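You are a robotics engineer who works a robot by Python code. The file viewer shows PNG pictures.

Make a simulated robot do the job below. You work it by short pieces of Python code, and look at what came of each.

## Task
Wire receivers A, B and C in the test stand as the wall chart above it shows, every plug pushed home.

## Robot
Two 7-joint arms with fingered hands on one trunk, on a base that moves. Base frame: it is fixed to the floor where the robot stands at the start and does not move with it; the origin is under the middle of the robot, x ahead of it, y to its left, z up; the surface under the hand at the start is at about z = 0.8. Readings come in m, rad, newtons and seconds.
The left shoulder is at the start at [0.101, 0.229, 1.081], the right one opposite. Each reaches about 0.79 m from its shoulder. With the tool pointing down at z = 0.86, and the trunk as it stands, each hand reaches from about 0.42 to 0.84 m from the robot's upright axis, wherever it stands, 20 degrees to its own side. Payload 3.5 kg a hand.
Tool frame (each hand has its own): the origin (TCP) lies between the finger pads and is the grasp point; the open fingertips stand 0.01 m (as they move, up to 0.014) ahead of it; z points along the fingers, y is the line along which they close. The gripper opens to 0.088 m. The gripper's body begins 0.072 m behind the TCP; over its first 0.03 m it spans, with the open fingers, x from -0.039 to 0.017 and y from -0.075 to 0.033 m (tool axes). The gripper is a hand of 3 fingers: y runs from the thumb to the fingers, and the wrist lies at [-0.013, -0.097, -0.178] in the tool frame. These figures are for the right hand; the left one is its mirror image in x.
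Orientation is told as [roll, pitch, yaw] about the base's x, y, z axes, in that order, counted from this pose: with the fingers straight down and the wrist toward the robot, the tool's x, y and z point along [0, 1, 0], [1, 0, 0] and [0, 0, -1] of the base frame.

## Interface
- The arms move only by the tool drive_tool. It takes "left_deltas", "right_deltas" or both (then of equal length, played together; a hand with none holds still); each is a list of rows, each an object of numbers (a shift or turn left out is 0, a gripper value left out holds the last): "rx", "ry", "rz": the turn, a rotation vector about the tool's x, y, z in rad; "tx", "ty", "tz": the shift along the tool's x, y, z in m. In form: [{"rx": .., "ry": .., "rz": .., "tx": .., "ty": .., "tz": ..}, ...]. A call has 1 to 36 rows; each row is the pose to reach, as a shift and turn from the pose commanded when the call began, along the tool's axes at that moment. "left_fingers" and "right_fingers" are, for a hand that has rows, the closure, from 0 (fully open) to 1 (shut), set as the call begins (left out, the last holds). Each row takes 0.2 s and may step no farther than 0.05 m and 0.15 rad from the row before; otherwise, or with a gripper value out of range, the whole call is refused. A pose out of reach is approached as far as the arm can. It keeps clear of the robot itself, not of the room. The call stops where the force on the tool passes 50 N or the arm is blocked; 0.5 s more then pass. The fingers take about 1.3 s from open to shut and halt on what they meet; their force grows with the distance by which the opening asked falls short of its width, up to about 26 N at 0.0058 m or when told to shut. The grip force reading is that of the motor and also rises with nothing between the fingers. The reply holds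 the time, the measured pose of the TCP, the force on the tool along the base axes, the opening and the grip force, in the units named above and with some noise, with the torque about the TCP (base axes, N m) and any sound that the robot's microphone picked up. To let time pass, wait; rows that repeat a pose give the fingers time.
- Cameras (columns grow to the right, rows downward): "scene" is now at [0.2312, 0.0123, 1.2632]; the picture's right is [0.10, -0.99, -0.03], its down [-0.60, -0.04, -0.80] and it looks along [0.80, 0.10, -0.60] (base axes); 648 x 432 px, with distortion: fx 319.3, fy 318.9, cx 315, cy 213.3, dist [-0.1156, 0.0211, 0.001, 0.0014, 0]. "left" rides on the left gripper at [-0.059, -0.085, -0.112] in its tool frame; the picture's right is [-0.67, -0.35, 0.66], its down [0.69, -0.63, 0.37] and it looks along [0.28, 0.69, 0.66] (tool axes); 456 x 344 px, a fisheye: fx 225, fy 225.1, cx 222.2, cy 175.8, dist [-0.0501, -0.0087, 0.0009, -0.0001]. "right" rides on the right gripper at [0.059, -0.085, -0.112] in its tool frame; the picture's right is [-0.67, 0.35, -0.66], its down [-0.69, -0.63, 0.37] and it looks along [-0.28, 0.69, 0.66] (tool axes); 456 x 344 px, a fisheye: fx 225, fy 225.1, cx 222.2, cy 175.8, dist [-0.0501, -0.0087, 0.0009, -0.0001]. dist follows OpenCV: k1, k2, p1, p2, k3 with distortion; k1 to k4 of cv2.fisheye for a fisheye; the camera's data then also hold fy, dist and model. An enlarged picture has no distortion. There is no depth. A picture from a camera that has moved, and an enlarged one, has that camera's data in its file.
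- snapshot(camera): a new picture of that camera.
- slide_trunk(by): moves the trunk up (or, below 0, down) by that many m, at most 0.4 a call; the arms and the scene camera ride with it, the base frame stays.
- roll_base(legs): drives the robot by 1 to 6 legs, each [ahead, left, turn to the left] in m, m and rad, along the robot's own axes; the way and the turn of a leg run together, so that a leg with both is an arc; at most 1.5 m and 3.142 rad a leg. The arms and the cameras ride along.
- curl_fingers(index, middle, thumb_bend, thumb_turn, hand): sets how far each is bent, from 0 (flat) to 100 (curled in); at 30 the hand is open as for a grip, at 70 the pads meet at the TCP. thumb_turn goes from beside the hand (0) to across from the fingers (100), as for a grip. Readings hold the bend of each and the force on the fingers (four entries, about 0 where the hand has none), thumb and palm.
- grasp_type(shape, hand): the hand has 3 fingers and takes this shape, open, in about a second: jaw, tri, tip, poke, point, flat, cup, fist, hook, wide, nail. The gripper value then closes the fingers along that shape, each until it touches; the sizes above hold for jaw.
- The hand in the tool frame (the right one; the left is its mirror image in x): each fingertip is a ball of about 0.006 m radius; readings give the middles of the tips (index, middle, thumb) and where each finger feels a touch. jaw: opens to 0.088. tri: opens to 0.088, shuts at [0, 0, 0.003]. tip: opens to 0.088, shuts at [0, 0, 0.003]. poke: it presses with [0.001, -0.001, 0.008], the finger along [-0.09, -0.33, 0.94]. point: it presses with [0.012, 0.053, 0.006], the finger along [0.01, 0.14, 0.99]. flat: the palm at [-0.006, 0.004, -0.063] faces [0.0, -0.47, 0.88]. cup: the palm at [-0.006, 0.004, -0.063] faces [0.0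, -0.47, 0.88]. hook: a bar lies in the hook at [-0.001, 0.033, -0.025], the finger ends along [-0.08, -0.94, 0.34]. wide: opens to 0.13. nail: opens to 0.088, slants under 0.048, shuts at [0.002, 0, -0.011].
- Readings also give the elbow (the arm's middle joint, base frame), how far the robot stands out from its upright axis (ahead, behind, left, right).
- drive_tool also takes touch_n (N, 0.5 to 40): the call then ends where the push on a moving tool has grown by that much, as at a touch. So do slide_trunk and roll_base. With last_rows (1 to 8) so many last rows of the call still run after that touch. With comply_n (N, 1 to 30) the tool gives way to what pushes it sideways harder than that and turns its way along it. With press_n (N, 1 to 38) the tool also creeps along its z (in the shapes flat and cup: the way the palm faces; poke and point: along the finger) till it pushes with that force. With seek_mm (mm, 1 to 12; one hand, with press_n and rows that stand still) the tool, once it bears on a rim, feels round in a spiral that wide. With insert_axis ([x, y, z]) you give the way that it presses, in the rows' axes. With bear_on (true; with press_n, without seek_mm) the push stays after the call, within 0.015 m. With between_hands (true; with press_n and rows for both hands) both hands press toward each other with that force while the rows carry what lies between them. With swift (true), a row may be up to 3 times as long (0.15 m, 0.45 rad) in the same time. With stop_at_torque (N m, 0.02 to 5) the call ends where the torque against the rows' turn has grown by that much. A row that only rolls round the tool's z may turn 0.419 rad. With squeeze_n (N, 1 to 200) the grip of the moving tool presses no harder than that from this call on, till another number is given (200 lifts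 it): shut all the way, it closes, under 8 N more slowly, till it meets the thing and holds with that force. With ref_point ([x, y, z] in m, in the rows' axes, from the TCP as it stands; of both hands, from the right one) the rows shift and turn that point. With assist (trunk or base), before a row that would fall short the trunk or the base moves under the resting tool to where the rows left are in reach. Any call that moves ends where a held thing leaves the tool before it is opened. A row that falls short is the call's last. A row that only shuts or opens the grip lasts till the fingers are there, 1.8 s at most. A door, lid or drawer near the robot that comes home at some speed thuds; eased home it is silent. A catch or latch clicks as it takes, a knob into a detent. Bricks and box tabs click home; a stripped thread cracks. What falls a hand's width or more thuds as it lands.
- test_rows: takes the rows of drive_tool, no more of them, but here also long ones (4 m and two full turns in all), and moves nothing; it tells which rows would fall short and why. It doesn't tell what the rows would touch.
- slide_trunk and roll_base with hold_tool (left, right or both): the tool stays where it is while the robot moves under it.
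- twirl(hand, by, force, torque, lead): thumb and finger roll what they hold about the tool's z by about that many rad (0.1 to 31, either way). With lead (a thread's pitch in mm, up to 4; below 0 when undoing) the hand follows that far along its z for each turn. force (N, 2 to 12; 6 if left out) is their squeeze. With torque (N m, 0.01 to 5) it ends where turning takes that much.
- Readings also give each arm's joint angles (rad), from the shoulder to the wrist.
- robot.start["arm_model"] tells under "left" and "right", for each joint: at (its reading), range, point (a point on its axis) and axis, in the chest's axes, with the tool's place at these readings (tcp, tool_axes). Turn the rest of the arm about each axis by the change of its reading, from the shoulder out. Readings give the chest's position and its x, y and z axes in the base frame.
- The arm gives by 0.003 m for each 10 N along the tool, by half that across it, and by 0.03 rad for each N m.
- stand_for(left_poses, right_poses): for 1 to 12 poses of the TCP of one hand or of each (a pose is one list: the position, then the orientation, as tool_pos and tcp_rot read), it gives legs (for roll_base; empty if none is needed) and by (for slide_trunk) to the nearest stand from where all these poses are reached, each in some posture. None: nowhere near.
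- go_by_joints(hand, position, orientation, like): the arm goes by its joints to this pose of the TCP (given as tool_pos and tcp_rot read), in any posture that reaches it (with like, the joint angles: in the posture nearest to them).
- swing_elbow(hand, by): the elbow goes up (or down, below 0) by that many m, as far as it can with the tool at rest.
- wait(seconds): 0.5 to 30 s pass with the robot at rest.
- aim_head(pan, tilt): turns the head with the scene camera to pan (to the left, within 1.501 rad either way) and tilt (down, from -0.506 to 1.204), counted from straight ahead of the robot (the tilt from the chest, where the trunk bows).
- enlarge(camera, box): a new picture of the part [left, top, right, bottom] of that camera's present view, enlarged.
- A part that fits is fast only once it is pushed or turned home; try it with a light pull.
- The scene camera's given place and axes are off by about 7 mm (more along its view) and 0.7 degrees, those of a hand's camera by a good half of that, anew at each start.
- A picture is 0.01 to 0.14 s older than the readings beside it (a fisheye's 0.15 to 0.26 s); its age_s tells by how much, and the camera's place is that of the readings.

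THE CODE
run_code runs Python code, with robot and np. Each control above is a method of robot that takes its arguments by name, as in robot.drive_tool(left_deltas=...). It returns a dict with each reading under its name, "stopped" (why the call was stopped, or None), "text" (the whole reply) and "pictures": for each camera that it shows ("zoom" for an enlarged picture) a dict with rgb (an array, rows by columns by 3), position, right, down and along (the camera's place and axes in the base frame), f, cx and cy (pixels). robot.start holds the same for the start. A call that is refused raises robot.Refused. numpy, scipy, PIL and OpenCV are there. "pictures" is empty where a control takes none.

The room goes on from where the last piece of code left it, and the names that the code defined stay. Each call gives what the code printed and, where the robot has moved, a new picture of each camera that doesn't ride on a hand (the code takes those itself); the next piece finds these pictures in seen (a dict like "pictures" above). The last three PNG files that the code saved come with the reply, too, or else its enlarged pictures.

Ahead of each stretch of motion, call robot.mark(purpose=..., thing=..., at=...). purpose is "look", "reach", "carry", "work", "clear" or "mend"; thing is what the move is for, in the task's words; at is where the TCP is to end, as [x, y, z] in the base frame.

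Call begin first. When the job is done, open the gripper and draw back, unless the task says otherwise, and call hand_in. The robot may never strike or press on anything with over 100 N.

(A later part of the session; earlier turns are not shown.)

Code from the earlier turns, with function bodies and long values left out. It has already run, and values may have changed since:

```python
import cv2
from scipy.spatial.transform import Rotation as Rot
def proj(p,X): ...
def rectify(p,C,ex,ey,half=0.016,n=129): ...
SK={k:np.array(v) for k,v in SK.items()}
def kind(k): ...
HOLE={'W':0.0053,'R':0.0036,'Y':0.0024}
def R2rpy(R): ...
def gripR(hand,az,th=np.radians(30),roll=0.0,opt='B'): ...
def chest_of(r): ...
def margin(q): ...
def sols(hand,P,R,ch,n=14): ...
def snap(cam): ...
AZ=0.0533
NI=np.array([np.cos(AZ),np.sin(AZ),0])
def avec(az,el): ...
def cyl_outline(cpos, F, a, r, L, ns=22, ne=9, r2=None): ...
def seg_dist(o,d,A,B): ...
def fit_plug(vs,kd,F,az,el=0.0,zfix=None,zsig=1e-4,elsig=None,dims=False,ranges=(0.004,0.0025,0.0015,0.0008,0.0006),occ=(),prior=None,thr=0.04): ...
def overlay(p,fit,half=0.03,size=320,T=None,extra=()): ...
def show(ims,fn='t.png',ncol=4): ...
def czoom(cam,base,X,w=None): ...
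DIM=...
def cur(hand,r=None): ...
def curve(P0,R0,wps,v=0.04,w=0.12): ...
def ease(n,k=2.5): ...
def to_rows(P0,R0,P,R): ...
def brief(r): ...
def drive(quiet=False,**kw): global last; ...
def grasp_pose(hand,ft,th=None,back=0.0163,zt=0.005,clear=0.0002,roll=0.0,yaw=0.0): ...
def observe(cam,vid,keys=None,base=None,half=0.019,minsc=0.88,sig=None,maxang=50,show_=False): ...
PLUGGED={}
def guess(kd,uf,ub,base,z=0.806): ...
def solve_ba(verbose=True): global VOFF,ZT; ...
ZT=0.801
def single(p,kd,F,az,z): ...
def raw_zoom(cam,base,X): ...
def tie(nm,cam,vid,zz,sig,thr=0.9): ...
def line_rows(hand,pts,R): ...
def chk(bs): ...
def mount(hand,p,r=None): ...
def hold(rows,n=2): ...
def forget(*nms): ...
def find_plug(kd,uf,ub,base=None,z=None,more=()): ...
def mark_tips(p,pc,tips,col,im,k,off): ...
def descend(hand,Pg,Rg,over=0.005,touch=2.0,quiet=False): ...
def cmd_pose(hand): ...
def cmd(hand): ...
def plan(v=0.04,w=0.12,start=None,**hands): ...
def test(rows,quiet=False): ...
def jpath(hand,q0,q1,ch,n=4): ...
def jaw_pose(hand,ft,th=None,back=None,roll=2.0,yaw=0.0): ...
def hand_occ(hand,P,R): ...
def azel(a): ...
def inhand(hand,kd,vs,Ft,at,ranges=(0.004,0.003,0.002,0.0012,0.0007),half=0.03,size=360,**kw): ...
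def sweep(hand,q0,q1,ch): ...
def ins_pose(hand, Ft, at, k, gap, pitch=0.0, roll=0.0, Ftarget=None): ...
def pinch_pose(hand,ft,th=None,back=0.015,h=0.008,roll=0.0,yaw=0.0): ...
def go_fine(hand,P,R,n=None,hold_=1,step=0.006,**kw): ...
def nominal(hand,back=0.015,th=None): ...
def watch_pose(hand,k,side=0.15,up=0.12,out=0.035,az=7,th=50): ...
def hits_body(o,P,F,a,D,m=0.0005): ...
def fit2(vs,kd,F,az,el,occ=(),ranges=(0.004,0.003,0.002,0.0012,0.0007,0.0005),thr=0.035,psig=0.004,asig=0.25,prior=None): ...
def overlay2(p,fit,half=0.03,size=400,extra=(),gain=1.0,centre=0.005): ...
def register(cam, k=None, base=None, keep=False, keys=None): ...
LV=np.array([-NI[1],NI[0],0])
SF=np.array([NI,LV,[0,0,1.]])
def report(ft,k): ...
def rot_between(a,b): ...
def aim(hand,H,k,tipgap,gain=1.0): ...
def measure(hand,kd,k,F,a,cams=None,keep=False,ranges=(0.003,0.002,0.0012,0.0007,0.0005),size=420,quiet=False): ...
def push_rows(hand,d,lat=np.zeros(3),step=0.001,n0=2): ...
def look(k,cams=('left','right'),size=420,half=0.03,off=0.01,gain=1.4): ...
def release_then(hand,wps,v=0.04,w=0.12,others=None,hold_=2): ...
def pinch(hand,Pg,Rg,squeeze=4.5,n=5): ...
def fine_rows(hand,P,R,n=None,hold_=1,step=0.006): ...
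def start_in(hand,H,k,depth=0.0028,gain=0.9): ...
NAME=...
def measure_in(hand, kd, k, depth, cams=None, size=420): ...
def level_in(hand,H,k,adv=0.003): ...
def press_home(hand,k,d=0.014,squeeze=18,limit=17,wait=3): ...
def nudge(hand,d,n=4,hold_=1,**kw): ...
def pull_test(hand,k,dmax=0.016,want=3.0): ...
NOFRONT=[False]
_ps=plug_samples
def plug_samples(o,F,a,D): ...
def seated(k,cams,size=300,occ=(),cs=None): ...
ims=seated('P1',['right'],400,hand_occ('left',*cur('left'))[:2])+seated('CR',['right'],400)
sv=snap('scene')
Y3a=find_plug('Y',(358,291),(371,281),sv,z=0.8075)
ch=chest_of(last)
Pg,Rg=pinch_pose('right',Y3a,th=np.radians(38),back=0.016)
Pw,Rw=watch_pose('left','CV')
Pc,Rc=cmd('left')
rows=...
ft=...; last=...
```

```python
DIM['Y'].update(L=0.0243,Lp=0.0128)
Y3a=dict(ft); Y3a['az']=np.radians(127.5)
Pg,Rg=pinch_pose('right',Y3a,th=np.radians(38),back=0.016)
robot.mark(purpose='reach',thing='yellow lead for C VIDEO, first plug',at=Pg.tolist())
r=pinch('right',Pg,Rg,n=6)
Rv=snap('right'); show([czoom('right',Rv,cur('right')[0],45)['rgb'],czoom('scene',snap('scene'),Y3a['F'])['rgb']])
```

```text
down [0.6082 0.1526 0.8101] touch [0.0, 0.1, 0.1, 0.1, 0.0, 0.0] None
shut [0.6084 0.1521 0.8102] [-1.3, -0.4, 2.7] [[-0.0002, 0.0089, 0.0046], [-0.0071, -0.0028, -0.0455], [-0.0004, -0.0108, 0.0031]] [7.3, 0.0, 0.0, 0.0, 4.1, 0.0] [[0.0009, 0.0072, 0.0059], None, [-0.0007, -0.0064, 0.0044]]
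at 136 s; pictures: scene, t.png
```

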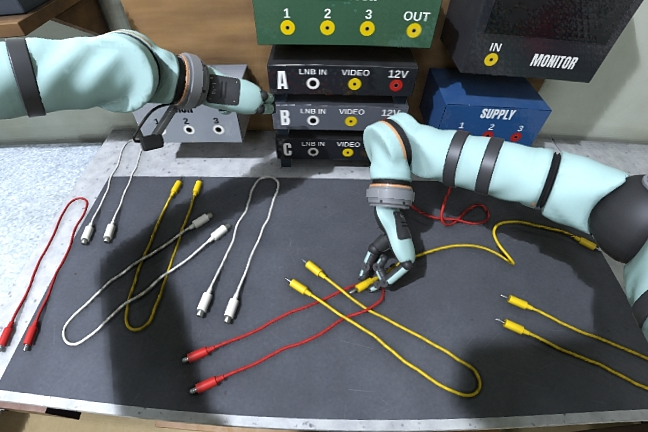

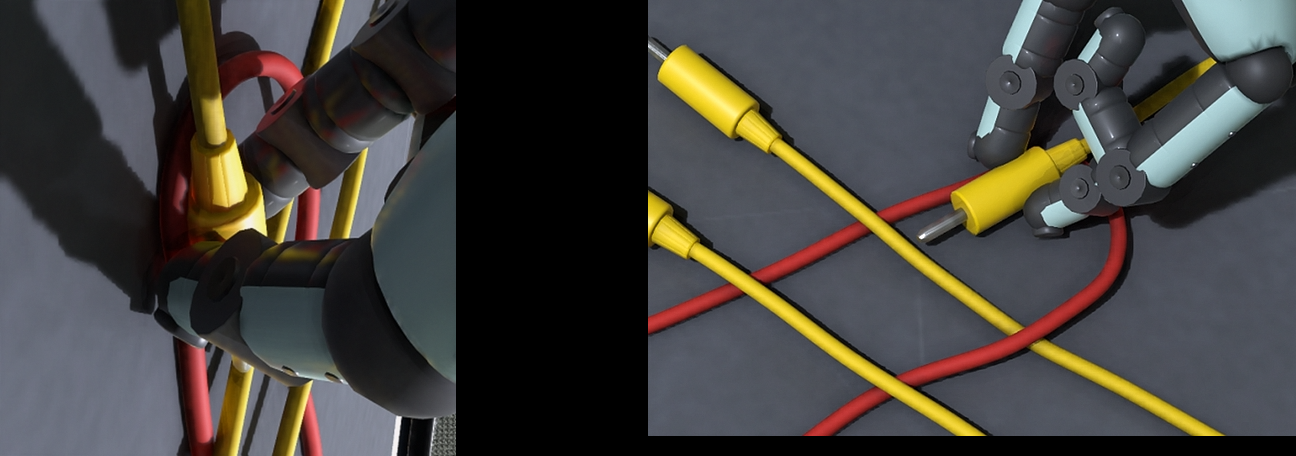

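```python
def held(hand,ft,sag=5.0):
    P0,R0=cur(hand); at=R0.T@ft['a']; Ft=R0.T@(ft['F']-P0); tp=np.array(last[hand+'_fingertips'])
    C=np.array([0,(tp[0,1]+tp[2,1])/2,0.0038]); back=(Ft-C)@at
    th=np.arctan2(at[2],abs(at[0]))-np.radians(sag); at=np.array([np.sign(at[0])*np.cos(th),0,np.sin(th)])
    print('pinch %.1f mm behind the shoulder, tilt %.0f'%(back*1e3,np.degrees(th)))
    return C+back*at,at
def carry(hand,kd,k,Ft,at,via,roll=0.0,others=None,v=0.035,w=0.115,standoff=0.016,cams=None,lift=0.025):
    P0,R0=cmd(hand)
    Pi,Ri=ins_pose(hand,Ft,at,k,DIM[kd]['Lp']+standoff,roll=roll)
    wps=([(P0+[0,0,lift],R0)] if lift else [])+list(via)+[(Pi-NI*0.018+[0,0,0.004],Ri),(Pi,Ri)]
    rows=hold(plan(v=v,w=w,**{hand:wps},**(others or {})),2)
    if not test(rows,quiet=True): return None
    robot.mark(purpose='carry',thing='%s plug for %s'%({'Y':'yellow','R':'red','W':'white'}[kd],NAME[k]),at=Pi.tolist())
    r=drive(**rows); print(r[hand+'_fingertips'],r[hand+'_finger forces'])
    if r['stopped']: return None
    P1,R1=cur(hand)
    return measure(hand,kd,k,P1+R1@Ft,R1@at,cams=cams,keep=True,ranges=(0.005,0.004,0.003,0.002,0.0012,0.0007,0.0005))
Ft,at=held('right',Y3a,sag=3)
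H=carry('right','Y','CV',Ft,at,[(np.array([0.675,0.165,0.885]),gripR('right',np.radians(70),np.radians(38)))])
if H: show(H['ims'])
```

```text
pinch 15.9 mm behind the shoulder, tilt 37
t=141.3 stopped=None
 L P[0.8085, 0.339, 0.9693] rot[0.873, -0.004, -1.637] F[0.4, -0.2, 0.3] w=0.0242 g=0.1 q[2.03, 1.19, -1.77, 1.74, 2.0, -0.29, -1.09] el[0.48, 0.63, 1.17]
 R P[0.8065, 0.1889, 0.8536] rot[-0.651, -0.004, 1.627] F[-1.1, 0.9, -0.1] w=0.0015 g=3.1 q[1.25, 0.74, -0.82, 1.62, -2.31, 1.05, 2.07] el[0.54, -0.14, 0.96]
 left_mean force: [0.4, -0.34, -0.08] | right_mean force: [0.23, 0.01, -0.35] | right_touch: [[0.0011, 0.0045, 0.0054], -, [0.0006, -0.0065, 0.0037]] | right joints allow a turn about the tool's z of: [0.524, -2.269]
[[0.0006, 0.0079, 0.0037], [-0.0071, -0.0028, -0.0455], [0.0007, -0.011, 0.0027]] [4.6, 0.0, 0.1, 0.0, 4.6, 0.0]
left[CV CL BV BR BL] d=[-1.2  0.4  0.3] res=0.3 right[BV] d=[ 0.4 -0.5 -0.8] res=0.1
shoulder [-26.49   0.23   0.87] tip [-13.75   0.7    2.07] yaw,pitch [2.1 5.4] [45, 16] 0.67 sd [0.08 0.15 0.09] [0.4 0.2]
at 141 s; pictures: scene, t.png
```

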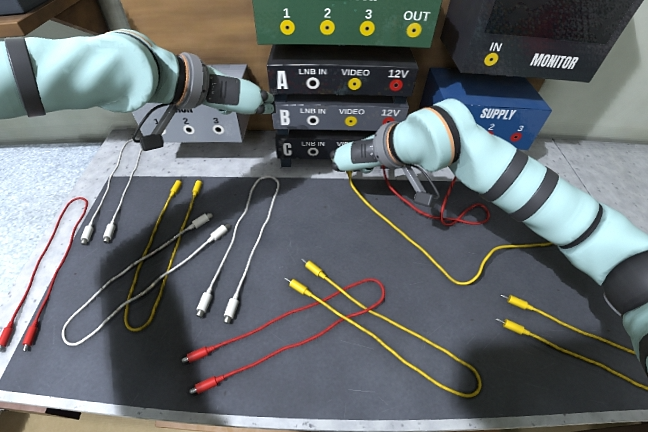

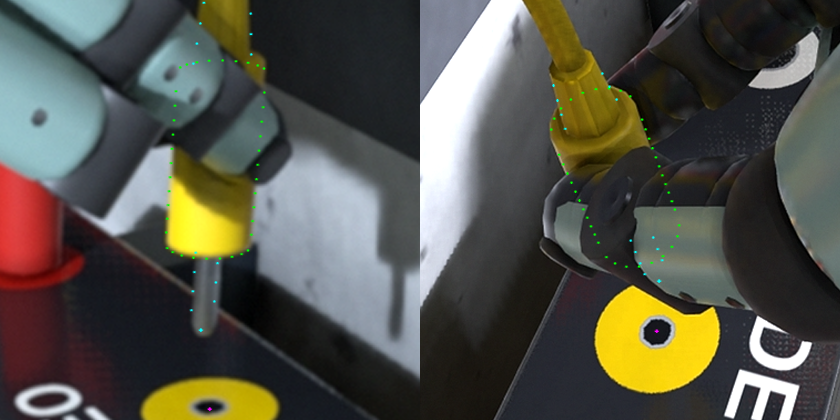

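```python
def ring_detect(p,C,k,ey=(0.07,-0.9975,0),half=0.028,pc=None):
    pc=pc or p; n=int(round(2*half/0.00025))+1
    im,g=rectify(dict(pc,rgb=p['rgb']),C,ey,[0,0,-1],half,n); f=im.astype(np.float32); kd=kind(k)
    s=np.maximum({'W':f.min(2),'R':f[...,0]-np.maximum(f[...,1],f[...,2]),'Y':np.minimum(f[...,0],f[...,1])-f[...,2]}[kd],0)
    m=52; t=np.arange(-m,m+1)*0.00025; U,V=np.meshgrid(t,t); rr=np.hypot(U,V)
    T=cv2.GaussianBlur(((rr<0.0098)&(rr>HOLE[kd])).astype(np.float32),(0,0),1.5)
    masks=[rr<0.0128]+[(rr<0.0128)&(U*np.cos(a)+V*np.sin(a)<0.002) for a in np.arange(8)*np.pi/4]
    best=(None,0)
    for mi,mask in enumerate(masks):
        r=np.nan_to_num(cv2.matchTemplate(s,T,cv2.TM_CCOEFF_NORMED,mask=mask.astype(np.float32)),nan=-1,posinf=-1,neginf=-1)
        j,i=np.unravel_index(np.argmax(r),r.shape); sc=float(r[j,i])-(0.04 if mi else 0)
        if not(0<i<r.shape[1]-1 and 0<j<r.shape[0]-1) or sc<best[1]: continue
        di=0.5*(r[j,i-1]-r[j,i+1])/(r[j,i-1]-2*r[j,i]+r[j,i+1]); dj=0.5*(r[j-1,i]-r[j+1,i])/(r[j-1,i]-2*r[j,i]+r[j+1,i])
        X=np.array(C)+(-half+(i+di+m)*0.00025)*np.array(ey)+(-half+(j+dj+m)*0.00025)*np.array([0,0,-1])
        best=(proj(pc,X)[0],sc)
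        if mi==0 and sc>0.94: break
    return best
H=measure('right','Y','CV',H['F'],H['a'])
def approach(hand,H,k,gap=0.0035,cams=None,gain=1.0):
    P,R,Hp=aim(hand,H,k,gap,gain); rows=fine_rows(hand,P,R,hold_=2)
    if not test(rows,quiet=True): return None
    robot.mark(purpose='carry',thing='plug for '+NAME[k],at=P.tolist())
    r=drive(quiet=True,**rows); print('approach err',np.round(SF@(cur(hand)[0]-P)*1e3,1),r['stopped'],np.round(r[hand+'_joint angles'],2),r[hand+'_finger forces'])
    return measure(hand,H['kd'],k,Hp['F']+cur(hand)[0]-P,Hp['a'],cams=cams,ranges=(0.003,0.002,0.0012,0.0007,0.0005))
H=approach('right',H,'CV'); show(H['ims'])
```

```text
left[CV CL BV BR BL AR] d=[-1.6  0.8  0.3] res=0.6 right[CV BV] d=[ 0.3 -0.2 -0.7] res=0.8
shoulder [-26.73   0.76   1.11] tip [-14.     1.29   2.31] yaw,pitch [2.4 5.4] [50, 17] 0.63 sd [0.08 0.13 0.08] [0.3 0.2]
approach err [-0.4 -1.4 -0.1] None [ 1.31  0.71 -0.83  1.52 -2.26  1.12  2.07] [4.6, 0.0, 0.0, 0.0, 4.5, 0.1]
left[CV CL BV BR BL AR] d=[-1.7  0.9  0.4] res=0.6 right[BV] d=[ 0.3 -0.5 -0.4] res=0.0
shoulder [-16.82  -1.56  -0.71] tip [-4.02 -1.54 -0.62] yaw,pitch [0.1 0.4] [46, 16] 0.74 sd [0.09 0.15 0.09] [0.3 0.2]
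at 143 s; pictures: scene, t.png
```

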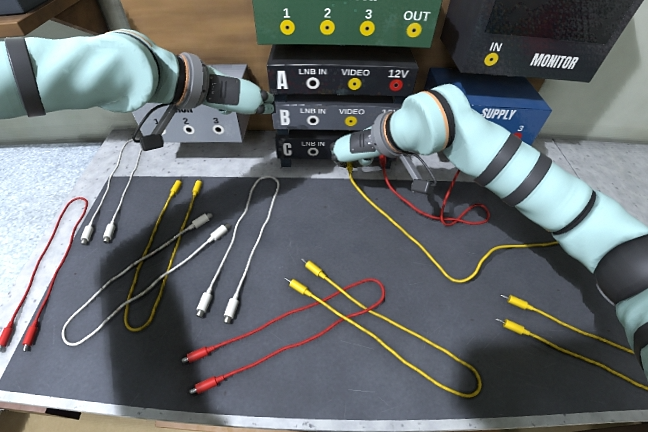

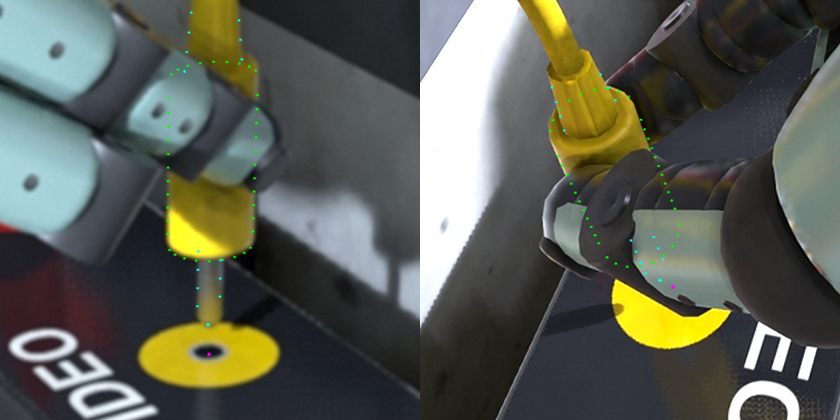

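```python
r=start_in('right',H,'CV',depth=0.004,gain=1.0)
H=measure_in('right','Y','CV',0.003); show(H['ims'])
```

```text
start_in moved [7.4 2.2 0.8] wanted [8.  1.5 0.6] None F [-2.9 -0.5 -0.4] [5.0, 0.0, 0.0, 0.0, 4.8, 0.1] None
shoulder [-10.41   0.28   0.46] tip [2.38 0.17 0.97] yaw,pitch [-0.5  2.2] [40, 19] 0.95 sd [0.08 0.11 0.07] [0.3 0.2]
at 145 s; pictures: scene, t.png
```

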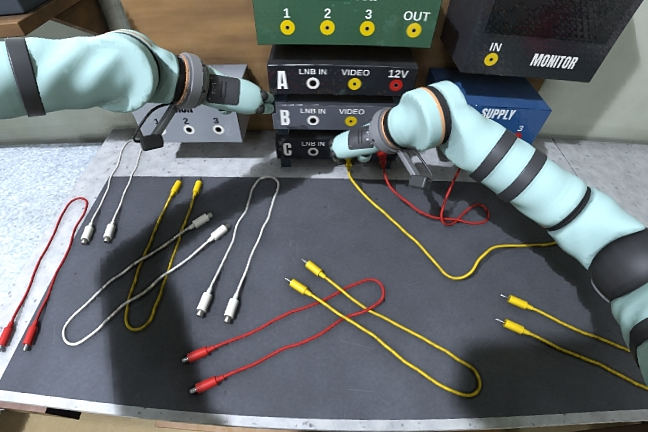

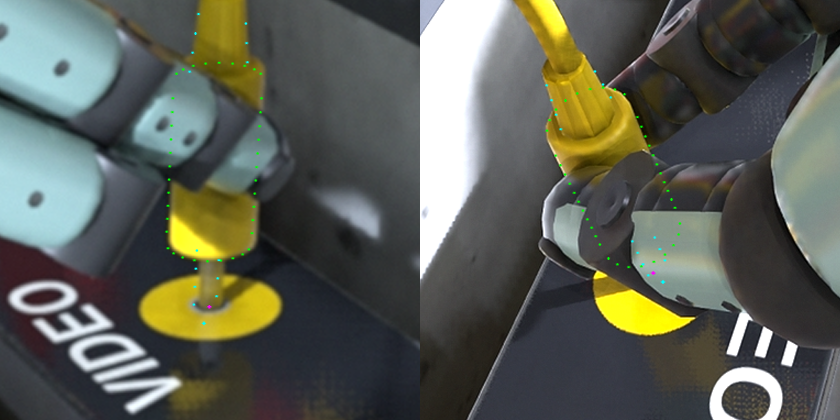

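```python
def feed(hand,k,d,lat=(0,0),squeeze=20,wait=5):
    P0,R0=cur(hand); robot.mark(purpose='work',thing='plug into '+NAME[k],at=(P0+NI*d).tolist())
    rows=push_rows(hand,d,LV*lat[0]+np.array([0,0,lat[1]]),step=0.0013)
    r=drive(quiet=True,**{hand+'_deltas':rows+[rows[-1]]*wait,hand+'_fingers':1.0},squeeze_n=squeeze)
    print('feed moved',np.round(SF@(cur(hand)[0]-P0)*1e3,1),'|',r['stopped'],'| F',np.round(SF@r[hand+'_contact_force'],1),'g',r[hand+'_grip_force'],r[hand+'_finger forces'],r[hand+'_fingertips'],r.get(hand+'_touch'),[l for l in r['text'].split('\n') if l.startswith('heard')])
    return 'snap' in r['text']
feed('right','CV',0.007)
H=measure_in('right','Y','CV',0.008); show(H['ims'])
```

```text
feed moved [5.5 1.3 1.5] | None | F [-9.7 -0.3  2.4] g 20.1 [19.7, 0.0, 0.0, 0.0, 20.7, 0.1] [[0.0014, 0.005, 0.0041], [-0.0065, -0.0022, -0.0492], [0.0012, -0.0106, 0.0027]] [[0.0009, 0.0025, 0.005], None, [0.0012, -0.0065, 0.0044]] []
shoulder [-7.12  0.43 -0.14] tip [ 5.64 -0.06  0.78] yaw,pitch [-2.2  4.1] [38, 25] 0.92 sd [0.08 0.11 0.07] [0.3 0.2]
at 147 s; pictures: scene, t.png
```

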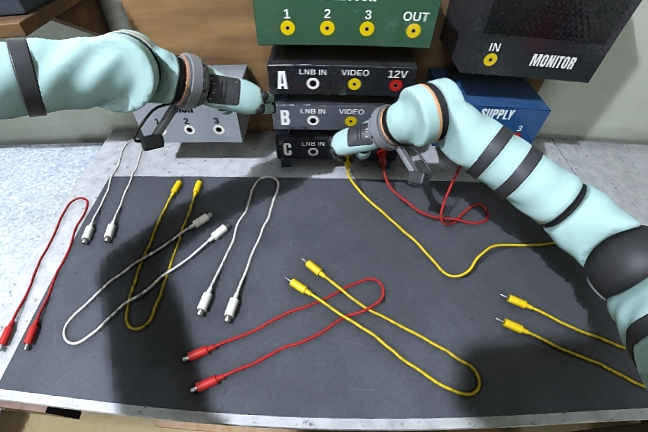

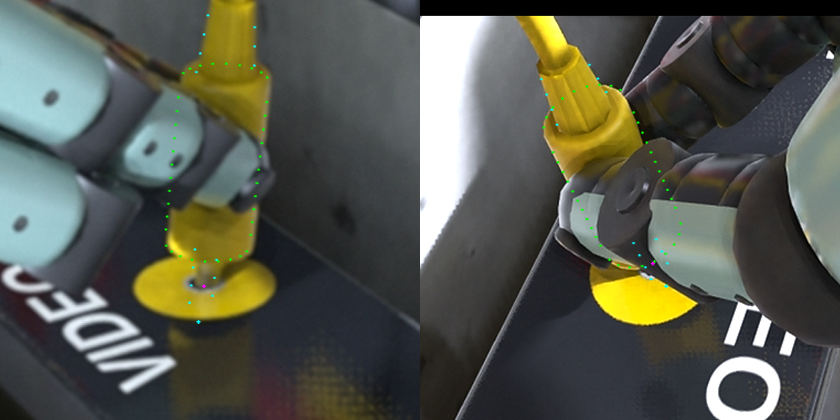

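```python
ok=nudge('right',[0.006,-0.0008,0.0025],n=5,hold_=1,touch_n=9)
H=measure_in('right','Y','CV',0.012 if ok else 0.008); show(H['ims'])
```

```text
moved [6.4 0.2 5. ] | None | F [-2.9  0.7  5.1] [0.0, 0.0, 0.0, 0.0, 0.0, 0.0] [[0.0012, 0.0017, 0.0031], [-0.0075, -0.0031, -0.0466], [-0.0009, -0.0066, 0.0025]] []
shoulder [-5.47 -0.44 -0.  ] tip [ 7.31 -0.74  0.75] yaw,pitch [-1.3  3.4] [51, 44] 0.91 sd [0.09 0.05 0.04] [0.1 0.1]
at 149 s; pictures: scene, t.png
```

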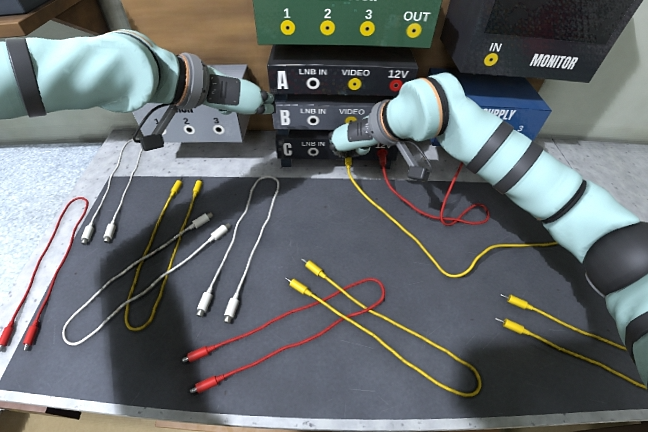

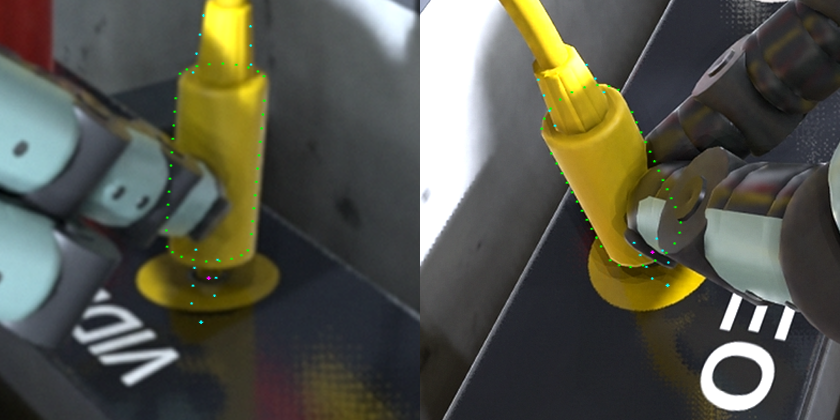

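```python
def regrip(hand,k,shoulder,th=58,dz=0.0,roll=0.0,behind=0.0078,corr=np.zeros(3)):
    kd=kind(k); Pc,Rc=cmd(hand); P0,R0=cur(hand)
    Rb=gripR(hand,AZ,np.radians(th),roll); C=SK[k]+NI*(shoulder-DIM[kd]['L']-behind)+[0,0,dz]+corr
    Pb=C-Rb@np.array([0,0,0.003]); C0=Pc+Rc@[0,0,0.003]; C0=C0-NI*max(0,(C0-(P0+R0@[0,0,0.003]))@NI)
    dv=Rot.from_matrix(Rb@Rc.T).as_rotvec(); n=max(4,int(np.ceil(np.linalg.norm(dv)/0.09))+1)
    P=[C0-Rc@[0,0,0.003]]*2; R=[Rc]*2
    for f in ease(n,1.6)[0]:
        Rf=Rot.from_rotvec(dv*f).as_matrix()@Rc; P.append(C0+(C-C0)*f-Rf@[0,0,0.003]); R.append(Rf)
    rows={hand+'_deltas':to_rows(Pc,Rc,P+[P[-1]],R+[R[-1]])}
    if not test(rows,quiet=True): return None
    robot.mark(purpose='work',thing='plug into '+NAME[k],at=Pb.tolist())
    r=drive(quiet=True,**rows,**{hand+'_fingers':0.77})
    print('regrip err',np.round(SF@(cur(hand)[0]-Pb)*1e3,1),r['stopped'],np.round(r[hand+'_joint angles'],2),r[hand+'_finger forces'])
    return Pb
Pb=regrip('right','CV',-0.0055)
H=measure_in('right','Y','CV',0.0073); show(H['ims']+look('CV',off=0.03,half=0.035),ncol=2)
```

```text
regrip err [ 1.  -0.8  0.2] None [ 1.09  0.73 -0.78  1.76 -2.71  0.83  2.2 ] [0.0, 0.0, 0.0, 0.1, 0.0, 0.1]
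shoulder [-4.79 -0.38  0.14] tip [7.98 0.06 0.78] yaw,pitch [2.  2.8] [52, 9] 0.89 sd [0.12 0.24 0.14] [0.7 0.4]
at 151 s; pictures: scene, t.png
```

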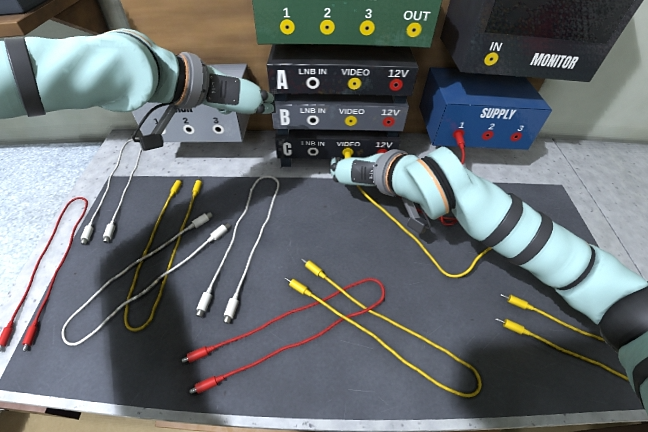

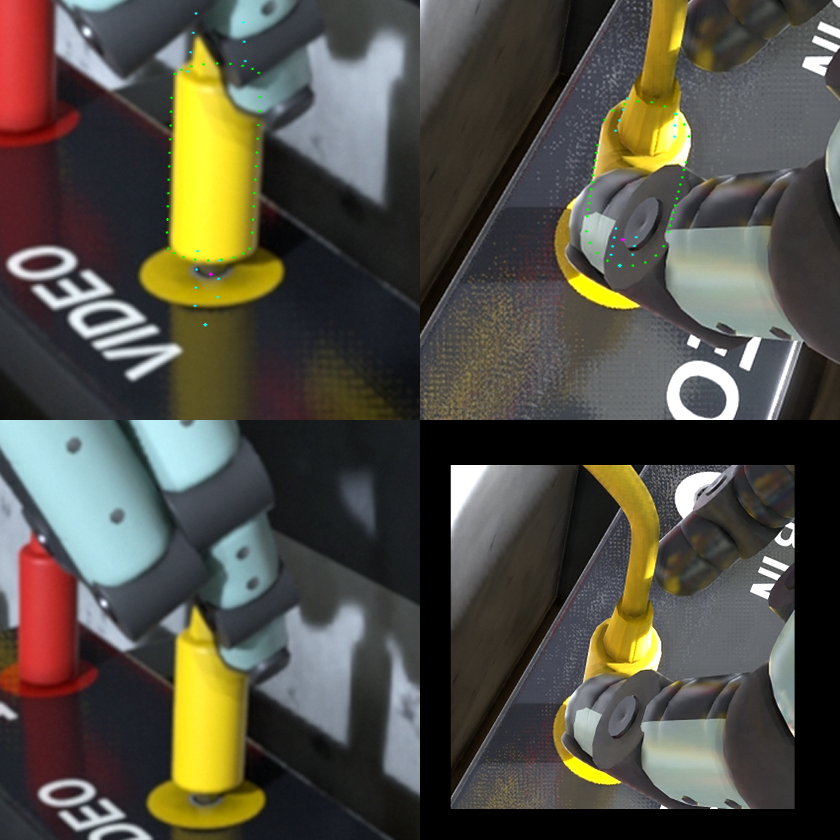

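```python
def fork_push(hand,k,d=0.015,lat=(0,0),limit=22,c=0.935):
    P0,R0=cur(hand); robot.mark(purpose='work',thing='press the plug home in '+NAME[k],at=(P0+NI*0.008).tolist())
    l0=LV*lat[0]+np.array([0,0,lat[1]]); n=int(np.ceil(d/0.0015))
    pts=[P0+l0*0.6,P0+l0,P0+l0]+[P0+l0+NI*d*(i+1)/n for i in range(n)]
    r=drive(quiet=True,**{hand+'_deltas':line_rows(hand,pts+[pts[-1]],R0),hand+'_fingers':c},squeeze_n=12,touch_n=limit)
    print('push moved',np.round(SF@(cur(hand)[0]-P0)*1e3,1),'|',r['stopped'],'| F',np.round(SF@r[hand+'_contact_force'],1),r[hand+'_finger forces'],r[hand+'_fingertips'],r.get(hand+'_touch'),[l for l in r['text'].split('\n') if l.startswith('heard')])
    return 'snap' in r['text']
ok=fork_push('right','CV',d=0.016,lat=(0.0006,0))
show(look('CV',off=0.022,half=0.035))
```

```text
push moved [14.8  2.4  0.8] | None | F [-1.5  0.3  2. ] [2.4, 0.0, 0.0, 0.0, 1.5, 0.1] [[0.0022, 0.0092, 0.0046], [-0.0066, -0.0029, -0.041], [-0.0008, -0.0116, 0.0024]] [[0.0007, 0.0052, 0.0045], None, [-0.0002, -0.0071, 0.0042]] []
at 155 s; pictures: scene, t.png
```

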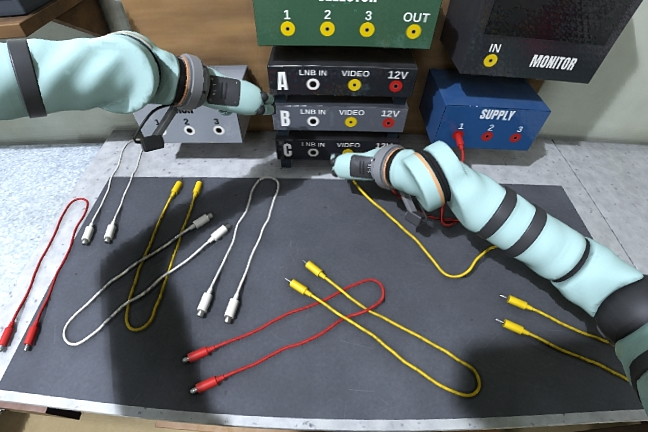

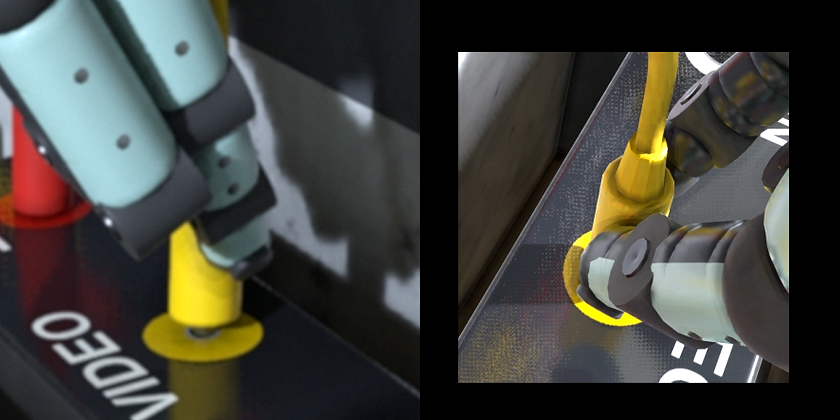

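```python
z=dict(tx=0.0)
robot.mark(purpose='work',thing='press the plug home in C VIDEO',at=(cur('right')[0]+NI*0.005).tolist())
ok=nudge('right',[-0.0005,0,-0.0005],n=1,hold_=7,right_fingers=1.0,squeeze_n=24); print(last.get('right_touch'),last['right_grip_force'])
ims=look('CV',off=0.022,half=0.035)
if last['right_finger forces'][0]>12:
    ok=nudge('right',[0.013,0,0],n=9,hold_=1,touch_n=20); print(last.get('right_touch'))
show(ims+look('CV',off=0.022,half=0.035),ncol=2)
```

```text
moved [-0.1  0.   0.3] | None | F [0.9 0.6 3.7] [22.3, 0.0, 0.0, 0.0, 21.5, 0.0] [[0.0008, 0.0079, 0.0041], [-0.0077, -0.0021, -0.0488], [-0.0005, -0.0093, 0.0019]] []
[[0.0012, 0.0046, 0.0038], None, [0.0007, -0.0053, 0.0029]] 23.6
moved [5.8 0.6 3.6] | None | F [-15.8  -0.2   6.2] [24.6, 0.1, 0.1, 0.0, 23.7, 0.0] [[0.0012, 0.006, 0.0023], [-0.0077, -0.0021, -0.0488], [0.004, -0.0095, 0.0022]] []
[[0.0022, 0.0049, 0.004], None, [0.0051, -0.0071, 0.0033]]
at 159 s; pictures: scene, t.png
```

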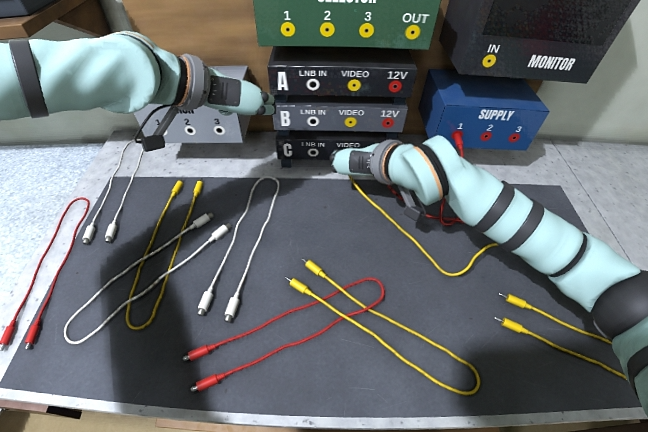

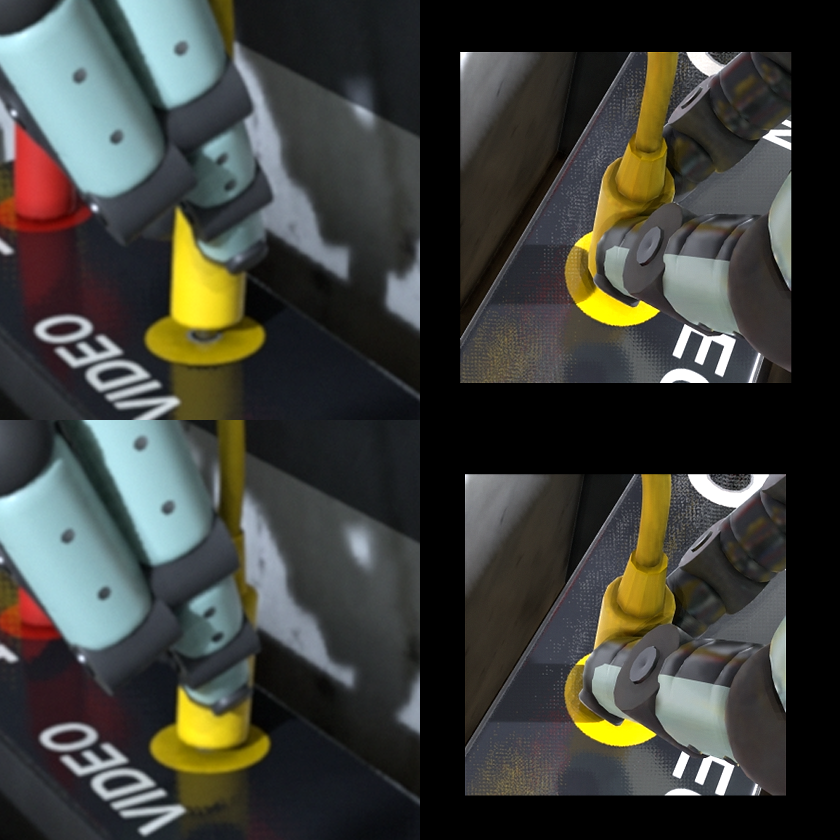

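```python
ok=nudge('right',[0.001,0,0.003],n=4,hold_=1); print(last.get('right_touch'))
show(look('CV',off=0.022,half=0.035))
```

```text
moved [ 5.3 -1.9  2.5] | None | F [-1.6  0.8  6.6] [5.0, 0.0, 0.1, 0.0, 5.3, 0.0] [[0.0017, 0.0072, 0.0048], [-0.0068, -0.004, -0.0406], [-0.002, -0.0031, 0.0007]] ['heard: snap']
[[0.0019, 0.0041, 0.0053], None, [0.0013, -0.0012, 0.004]]
at 161 s; pictures: scene, t.png
```

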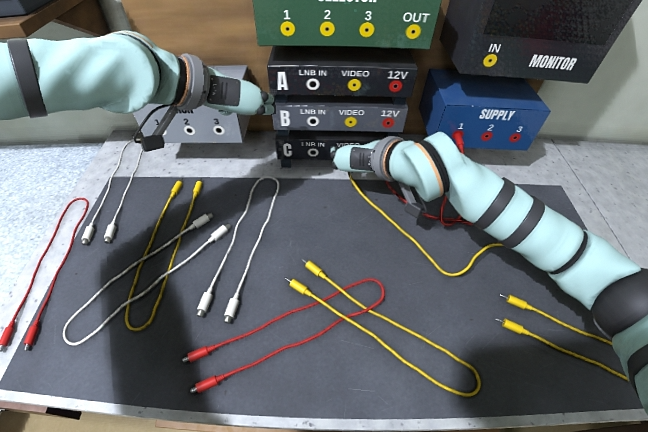

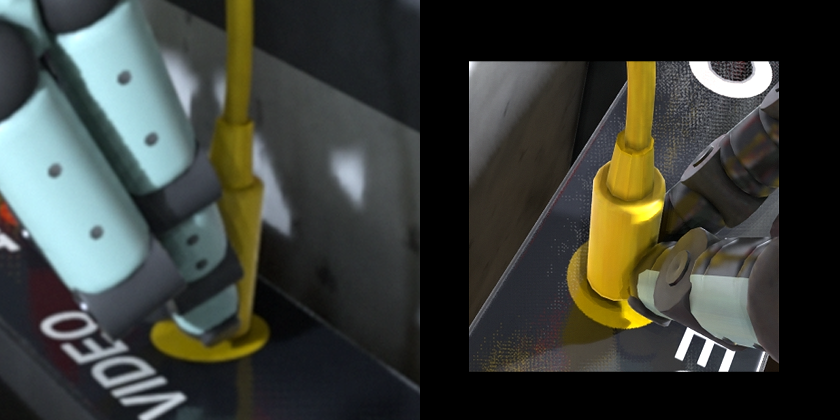

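```python
PLUGGED['CV']='Y3a'
Pc,Rc=cmd('right'); Pb=SK['CV']-NI*0.0195-Rc@np.array([0,0,0.003])+[0,0,-0.0005]
P0=cur('right')[0]
robot.mark(purpose='work',thing='light pull on the plug in C VIDEO',at=Pb.tolist())
pts=[Pc+[0,0,0.002]-NI*0.003,Pc+[0,0,0.002]-NI*0.005,(Pc+Pb)/2,Pb,Pb]
r=drive(quiet=True,right_deltas=to_rows(Pc,Rc,pts,[Rc]*5),right_fingers=0.79)
ims=seated('CV',['left'],400)
nudge('right',[0,0,0],n=1,hold_=4,right_fingers=1.0,squeeze_n=8)
nudge('right',[-0.003,0,0],n=2,hold_=2); print(last.get('right_touch'),last.get('right_mean force'))
ims+=seated('CV',['left'],400,hand_occ('right',*cur('right'))[:2]); show(ims)
```

```text
CV shoulder [-1.12 -0.09  0.16] tip [11.68 -0.11  0.2 ] yaw,pitch [-0.1  0.1] [8] 1.0 sd [2.99 0.24 0.16] [1.5 1. ]
moved [ 0.2  0.3 -0.1] | None | F [0.3 0.3 0.8] [6.7, 0.0, 0.1, 0.0, 5.8, 0.0] [[0.0008, 0.0094, 0.0028], [-0.0071, -0.0021, -0.0481], [-0.0002, -0.0092, 0.0024]] []
moved [0.8 2.6 0.2] | None | F [5.2 0.7 1.5] [5.8, 0.1, 0.1, 0.0, 5.5, 0.0] [[0.0008, 0.0094, 0.0028], [-0.0074, -0.0021, -0.0489], [-0.0002, -0.0092, 0.0024]] []
[[0.0013, 0.0068, 0.0033], None, [0.0003, -0.0053, 0.0018]] [3.99, 0.56, 1.65]
CV shoulder [-2.59 -0.13  0.23] tip [10.2  -0.29  0.53] yaw,pitch [-0.7  1.3] [14] 1.0 sd [2.83 0.22 0.14] [1.5 0.9]
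at 165 s; pictures: scene, t.png
```

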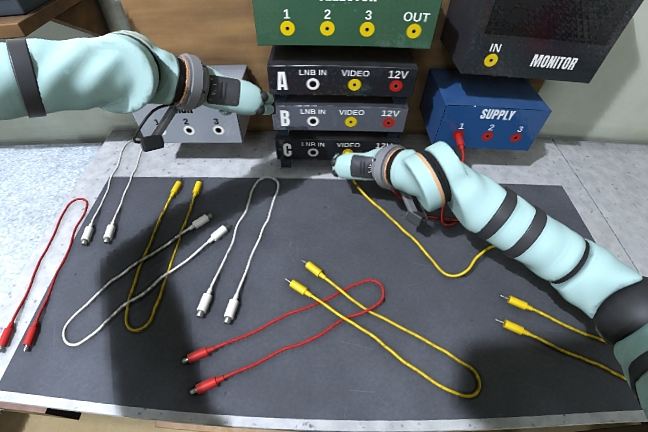

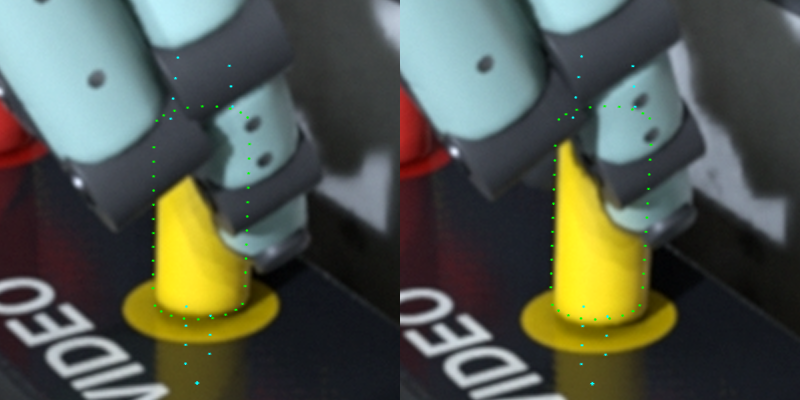

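```python
sv=snap('scene'); W2b=find_plug('W',(225,229),(214,236),sv)
Pg,Rg=pinch_pose('left',W2b,th=np.radians(45),back=0.016); print(Pg)
Pw,Rw=watch_pose('right','CL',side=0.16,up=0.125)
rows=release_then('right',[(np.array([0.80,0.15,0.93]),gripR('right',AZ,np.radians(54))),(Pw,Rw)],others=dict(left=[(Pg+[0.02,-0.01,0.10],Rg),(Pg+[0,0,0.022],Rg)]))
def refine(hand,ft0,free=False):
    v=snap(hand); p=czoom(hand,v,ft0['F']-0.012*ft0['a'],45)
    ft=fit_plug([p],ft0['kd'],ft0['F'],ft0['az'],zfix=ft0['F'][2],zsig=0.002,elsig=0.003,ranges=(0.005,0.004,0.003,0.002,0.001,0.0006)); print('hand cam: dF',np.round((ft['F']-ft0['F'])*1e3,1),'daz %.1f'%np.degrees(ft['az']-ft0['az']),ft['n'],round(ft['inl'],2))
    return ft,[ft0['im'],overlay(p,ft,half=0.04,size=320)]
if test(rows):
    robot.mark(purpose='reach',thing='white lead for C LNB IN, first plug',at=Pg.tolist())
    r=drive(**rows,right_fingers=0.72,left_fingers=0.69)
    ft,ims=refine('left',W2b)
    cs=[register('right','CL')]; print(cs[0].info)
    ims+=seated('CV',['right'],320,cs=cs)+seated('CR',['scene'],320)+seated('CV',['scene'],320)+seated('P1',['scene'],320); show(ims,ncol=3)
```

```text
W F [0.6915 0.3934 0.8073] az -34.5 [52] 0.9
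[0.6765 0.4037 0.8098]
{'right_deltas': 13, 'left_deltas': 13} every row is in reach
t=168.7 stopped=None
 L P[0.6755, 0.405, 0.8329] rot[0.788, 0.0, -2.171] F[-0.2, -0.6, 1.1] w=0.0267 g=0.0 q[1.12, 1.37, -1.06, 1.85, 2.6, -0.87, -2.03] el[0.4, 0.71, 1.03]
 R P[0.8234, 0.0926, 0.9739] rot[-0.87, 0.003, 1.746] F[-0.3, 0.3, -0.1] w=0.0237 g=0.0 q[1.27, 1.05, -0.65, 1.71, -1.92, 1.02, 1.68] el[0.52, -0.22, 1.01]
 left_mean force: [-0.11, -0.08, -0.1] | right_mean force: [0.16, -0.47, 0.15] | left joints allow a turn about the tool's z of: [4.189, -4.712] | right joints allow a turn about the tool's z of: [0.873, -3.84]
hand cam: dF [ 1.6  1.4 -0.2] daz -0.0 [49] 0.92
right[CL BL BV BR] d=[ 0.5 -0.9 -0.3] res=0.5
CV shoulder [-2.75  0.14  0.26] tip [10.04  0.6   0.49] yaw,pitch [2.1 1.1] [46] 1.0 sd [0.27 0.16 0.12] [1.1 0.9]
CR shoulder [-0.25  0.62 -0.18] tip [9.24 0.29 0.03] yaw,pitch [-2.   1.3] [44] 0.98 sd [0.7  0.08 0.19] [0.4 1.5]
CV shoulder [-3.81 -0.03  0.02] tip [ 8.99  0.13 -0.05] yaw,pitch [ 0.7 -0.3] [35] 0.6 sd [0.76 0.1  0.2 ] [0.4 1.6]
P1 shoulder [-1.24  0.47 -0.28] tip [ 8.23 -0.12  0.13] yaw,pitch [-3.6  2.5] [42] 1.0 sd [0.66 0.11 0.17] [0.8 1.3]
at 169 s; pictures: scene, t.png
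```

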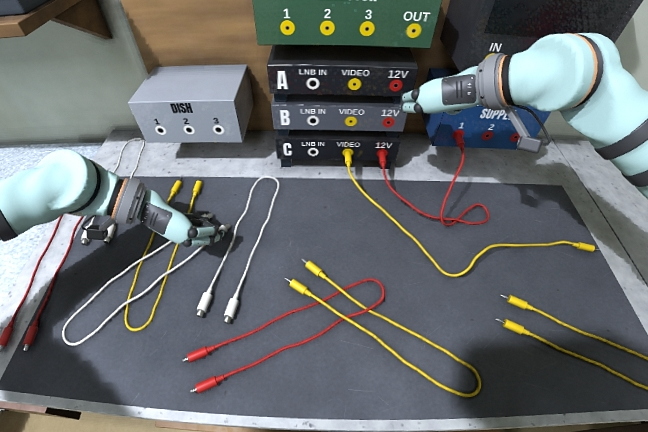

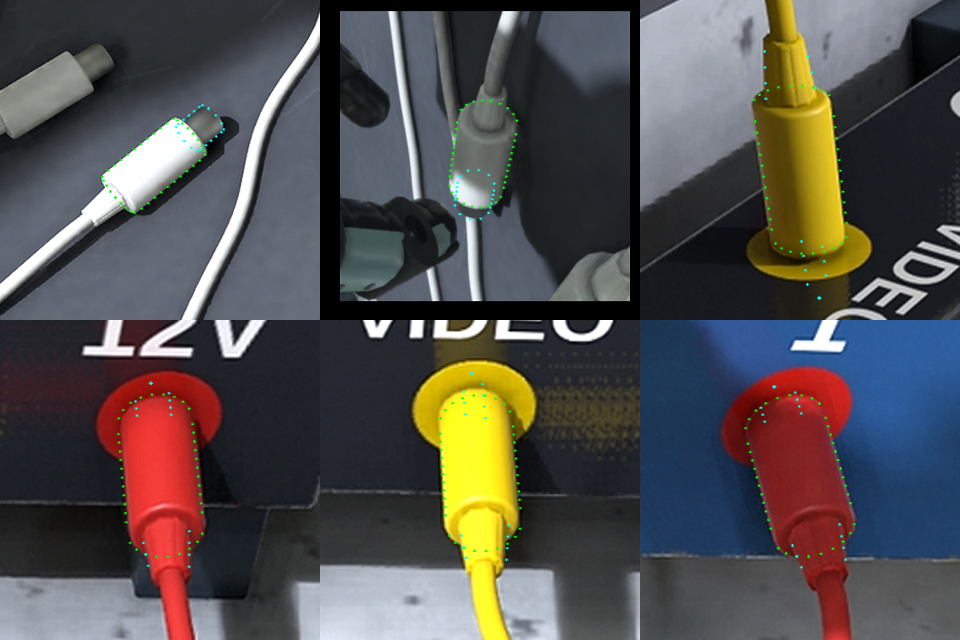

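```python
sv=snap('scene'); ims=[]
def profile(kd,uf,ub):
    F,az=guess(kd,uf,ub,sv,ZT+DIM[kd]['r']); p=czoom('scene',sv,F-avec(az,0)*0.012)
    f=fit_plug([p],kd,F,az,zfix=ZT+DIM[kd]['r'],elsig=0.003,dims=True,ranges=(0.006,0.004,0.003,0.002,0.0012,0.0007))
    v=(p['position']-f['F']); v/=np.linalg.norm(v)
    print(kd,'r %.2f L %.2f'%(f['r']*1e3,f['L']*1e3),round(f['inl'],2),'view.axis %.2f'%(v@f['a']))
    e2=np.cross(f['a'],v); e2/=np.linalg.norm(e2)
    im,g=rectify(p,f['F']-f['a']*0.01,f['a'],e2,0.03,601); im=np.ascontiguousarray(im[180:421])
    for mm in range(-35,20,5): cv2.line(im,(400+mm*10,0),(400+mm*10,14 if mm%10 else 26),(0,255,255),1)
    cv2.line(im,(400,0),(400,50),(0,255,0),1); return im
for a_ in [('Y',(308,263),(320,271)),('Y',(512,299),(528,305)),('R',(188,359),(205,351)),('W',(203,311),(208,295))]: ims.append(profile(*a_))
cr=register('right','CL')
for k in ('CV',):
    p=cr(SK[k]-NI*0.012); v=p['position']-SK[k]; v/=np.linalg.norm(v); e2=np.cross(NI,v); e2/=np.linalg.norm(e2); print('view.axis',v@NI)
    im,g=rectify(p,SK[k]-NI*0.01,NI,e2,0.03,601); im=np.ascontiguousarray(im[180:421])
    for mm in range(-35,20,5): cv2.line(im,(400+mm*10,0),(400+mm*10,14 if mm%10 else 26),(0,255,255),1)
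    cv2.line(im,(400,0),(400,50),(0,255,0),1); ims.append(im)
show(ims,ncol=2)
```

```text
Y r 6.21 L 25.49 0.95 view.axis -0.35
Y r 6.08 L 25.52 1.0 view.axis 0.30
R r 5.80 L 25.30 0.95 view.axis -0.22
W r 7.04 L 25.34 1.0 view.axis 0.27
view.axis -0.5112637965311453
at 169 s; pictures: t.png
```

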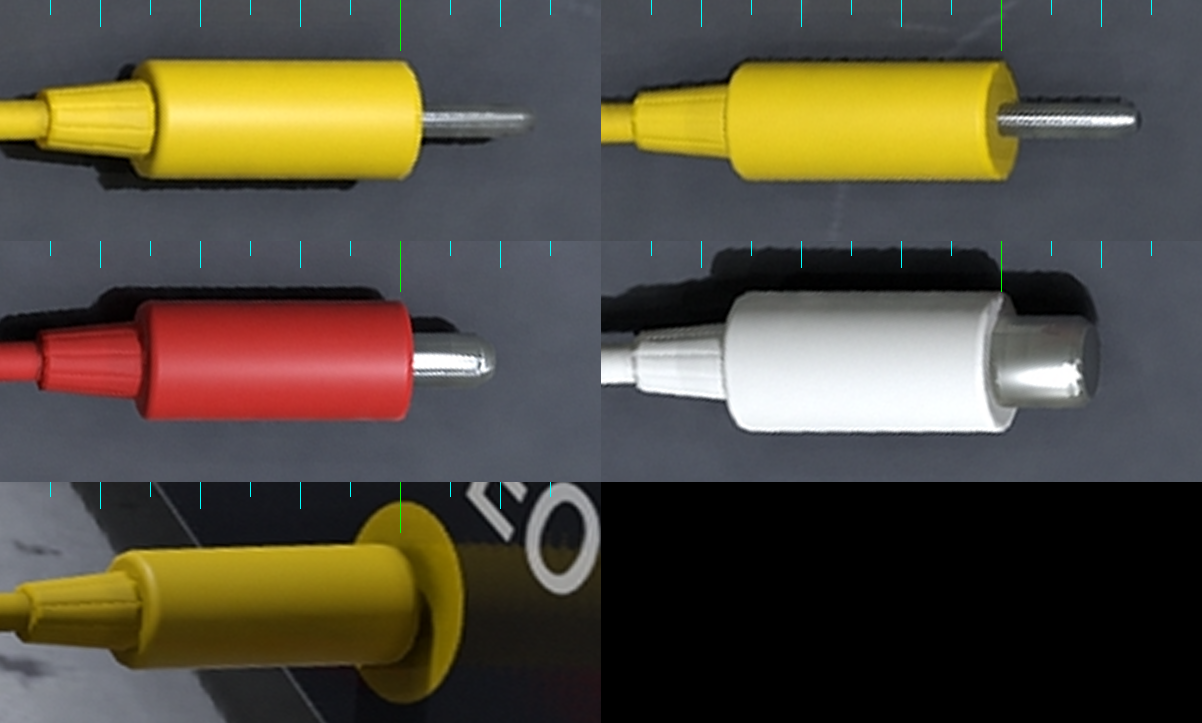

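```python
DIM['Y'].update(L=0.0255,Lp=0.0137,r=0.006,rp=0.0016,rb=(0.0038,0.0028),Lb=0.0102); DIM['W'].update(L=0.0254,r=0.007,rp=0.0046,Lp=0.009,rb=(0.0040,0.0028),Lb=0.0102); DIM['R'].update(r=0.0059,L=0.0254,rb=(0.0038,0.0028),Lb=0.0102)
W2b['F']=W2b['F']+W2b['a']*0.0005+[0.0005,0.0005,0]
Pg,Rg=pinch_pose('left',W2b,th=np.radians(45),back=0.016)
robot.mark(purpose='reach',thing='white lead for C LNB IN, first plug',at=Pg.tolist())
r=pinch('left',Pg,Rg,n=6)
H=None
if min(r['left_finger forces'][0],r['left_finger forces'][4])>2:
    Ft,at=held('left',W2b,sag=5)
    H=carry('left','W','CL',Ft,at,[(np.array([0.735,0.32,0.87]),gripR('left',np.radians(-15),np.radians(43)))])
if H: show(H['ims'])
```

```text
down [0.6771 0.4022 0.8095] touch [0.1, 0.0, 0.0, 0.1, 0.0, 0.0] None
shut [0.6789 0.4026 0.8114] [-0.5, -1.1, 3.2] [[-0.001, 0.0099, 0.0039], [0.0067, -0.0029, -0.0437], [0.0004, -0.0122, 0.0029]] [8.3, 0.0, 0.0, 0.0, 4.8, 0.1] [[-0.0021, 0.0101, 0.0072], None, [0.0002, -0.0077, 0.0029]]
pinch 13.5 mm behind the shoulder, tilt 40
t=176.5 stopped=None
 L P[0.8099, 0.2529, 0.8527] rot[0.7, -0.001, -1.518] F[0.3, 0.2, -0.5] w=0.0059 g=2.8 q[1.7, 0.86, -1.51, 1.61, 1.28, -0.52, -0.26] el[0.54, 0.57, 1.08]
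 R P[0.8245, 0.0918, 0.9743] rot[-0.87, 0.003, 1.746] F[-0.4, 0.9, 0.5] w=0.0237 g=0.0 q[1.26, 1.05, -0.65, 1.71, -1.92, 1.02, 1.68] el[0.52, -0.22, 1.01]
 left_mean force: [-0.18, 0.15, -0.27] | left_touch: [[-0.0009, 0.0054, 0.0036], -, [0.0001, -0.0087, 0.0032]] | right_mean force: [-0.03, 0.02, 0.29] | left joints allow a turn about the tool's z of: [4.363, -2.443]
[[-0.0003, 0.0094, 0.0043], [0.0074, -0.0024, -0.0457], [-0.0001, -0.0136, 0.0031]] [4.0, 0.0, 0.1, 0.1, 4.0, 0.0]
left[CL BL] d=[-0.3 -0.7  0.6] res=0.7 right[CL BL BV BR] d=[-0.3 -0.7 -0.2] res=0.4
shoulder [-24.     4.85   4.96] tip [-15.57   7.03   7.24] yaw,pitch [14.5 14.6] [32, 15] 0.72 sd [0.12 0.12 0.08] [0.3 0.2]
at 176 s; pictures: scene, t.png
```

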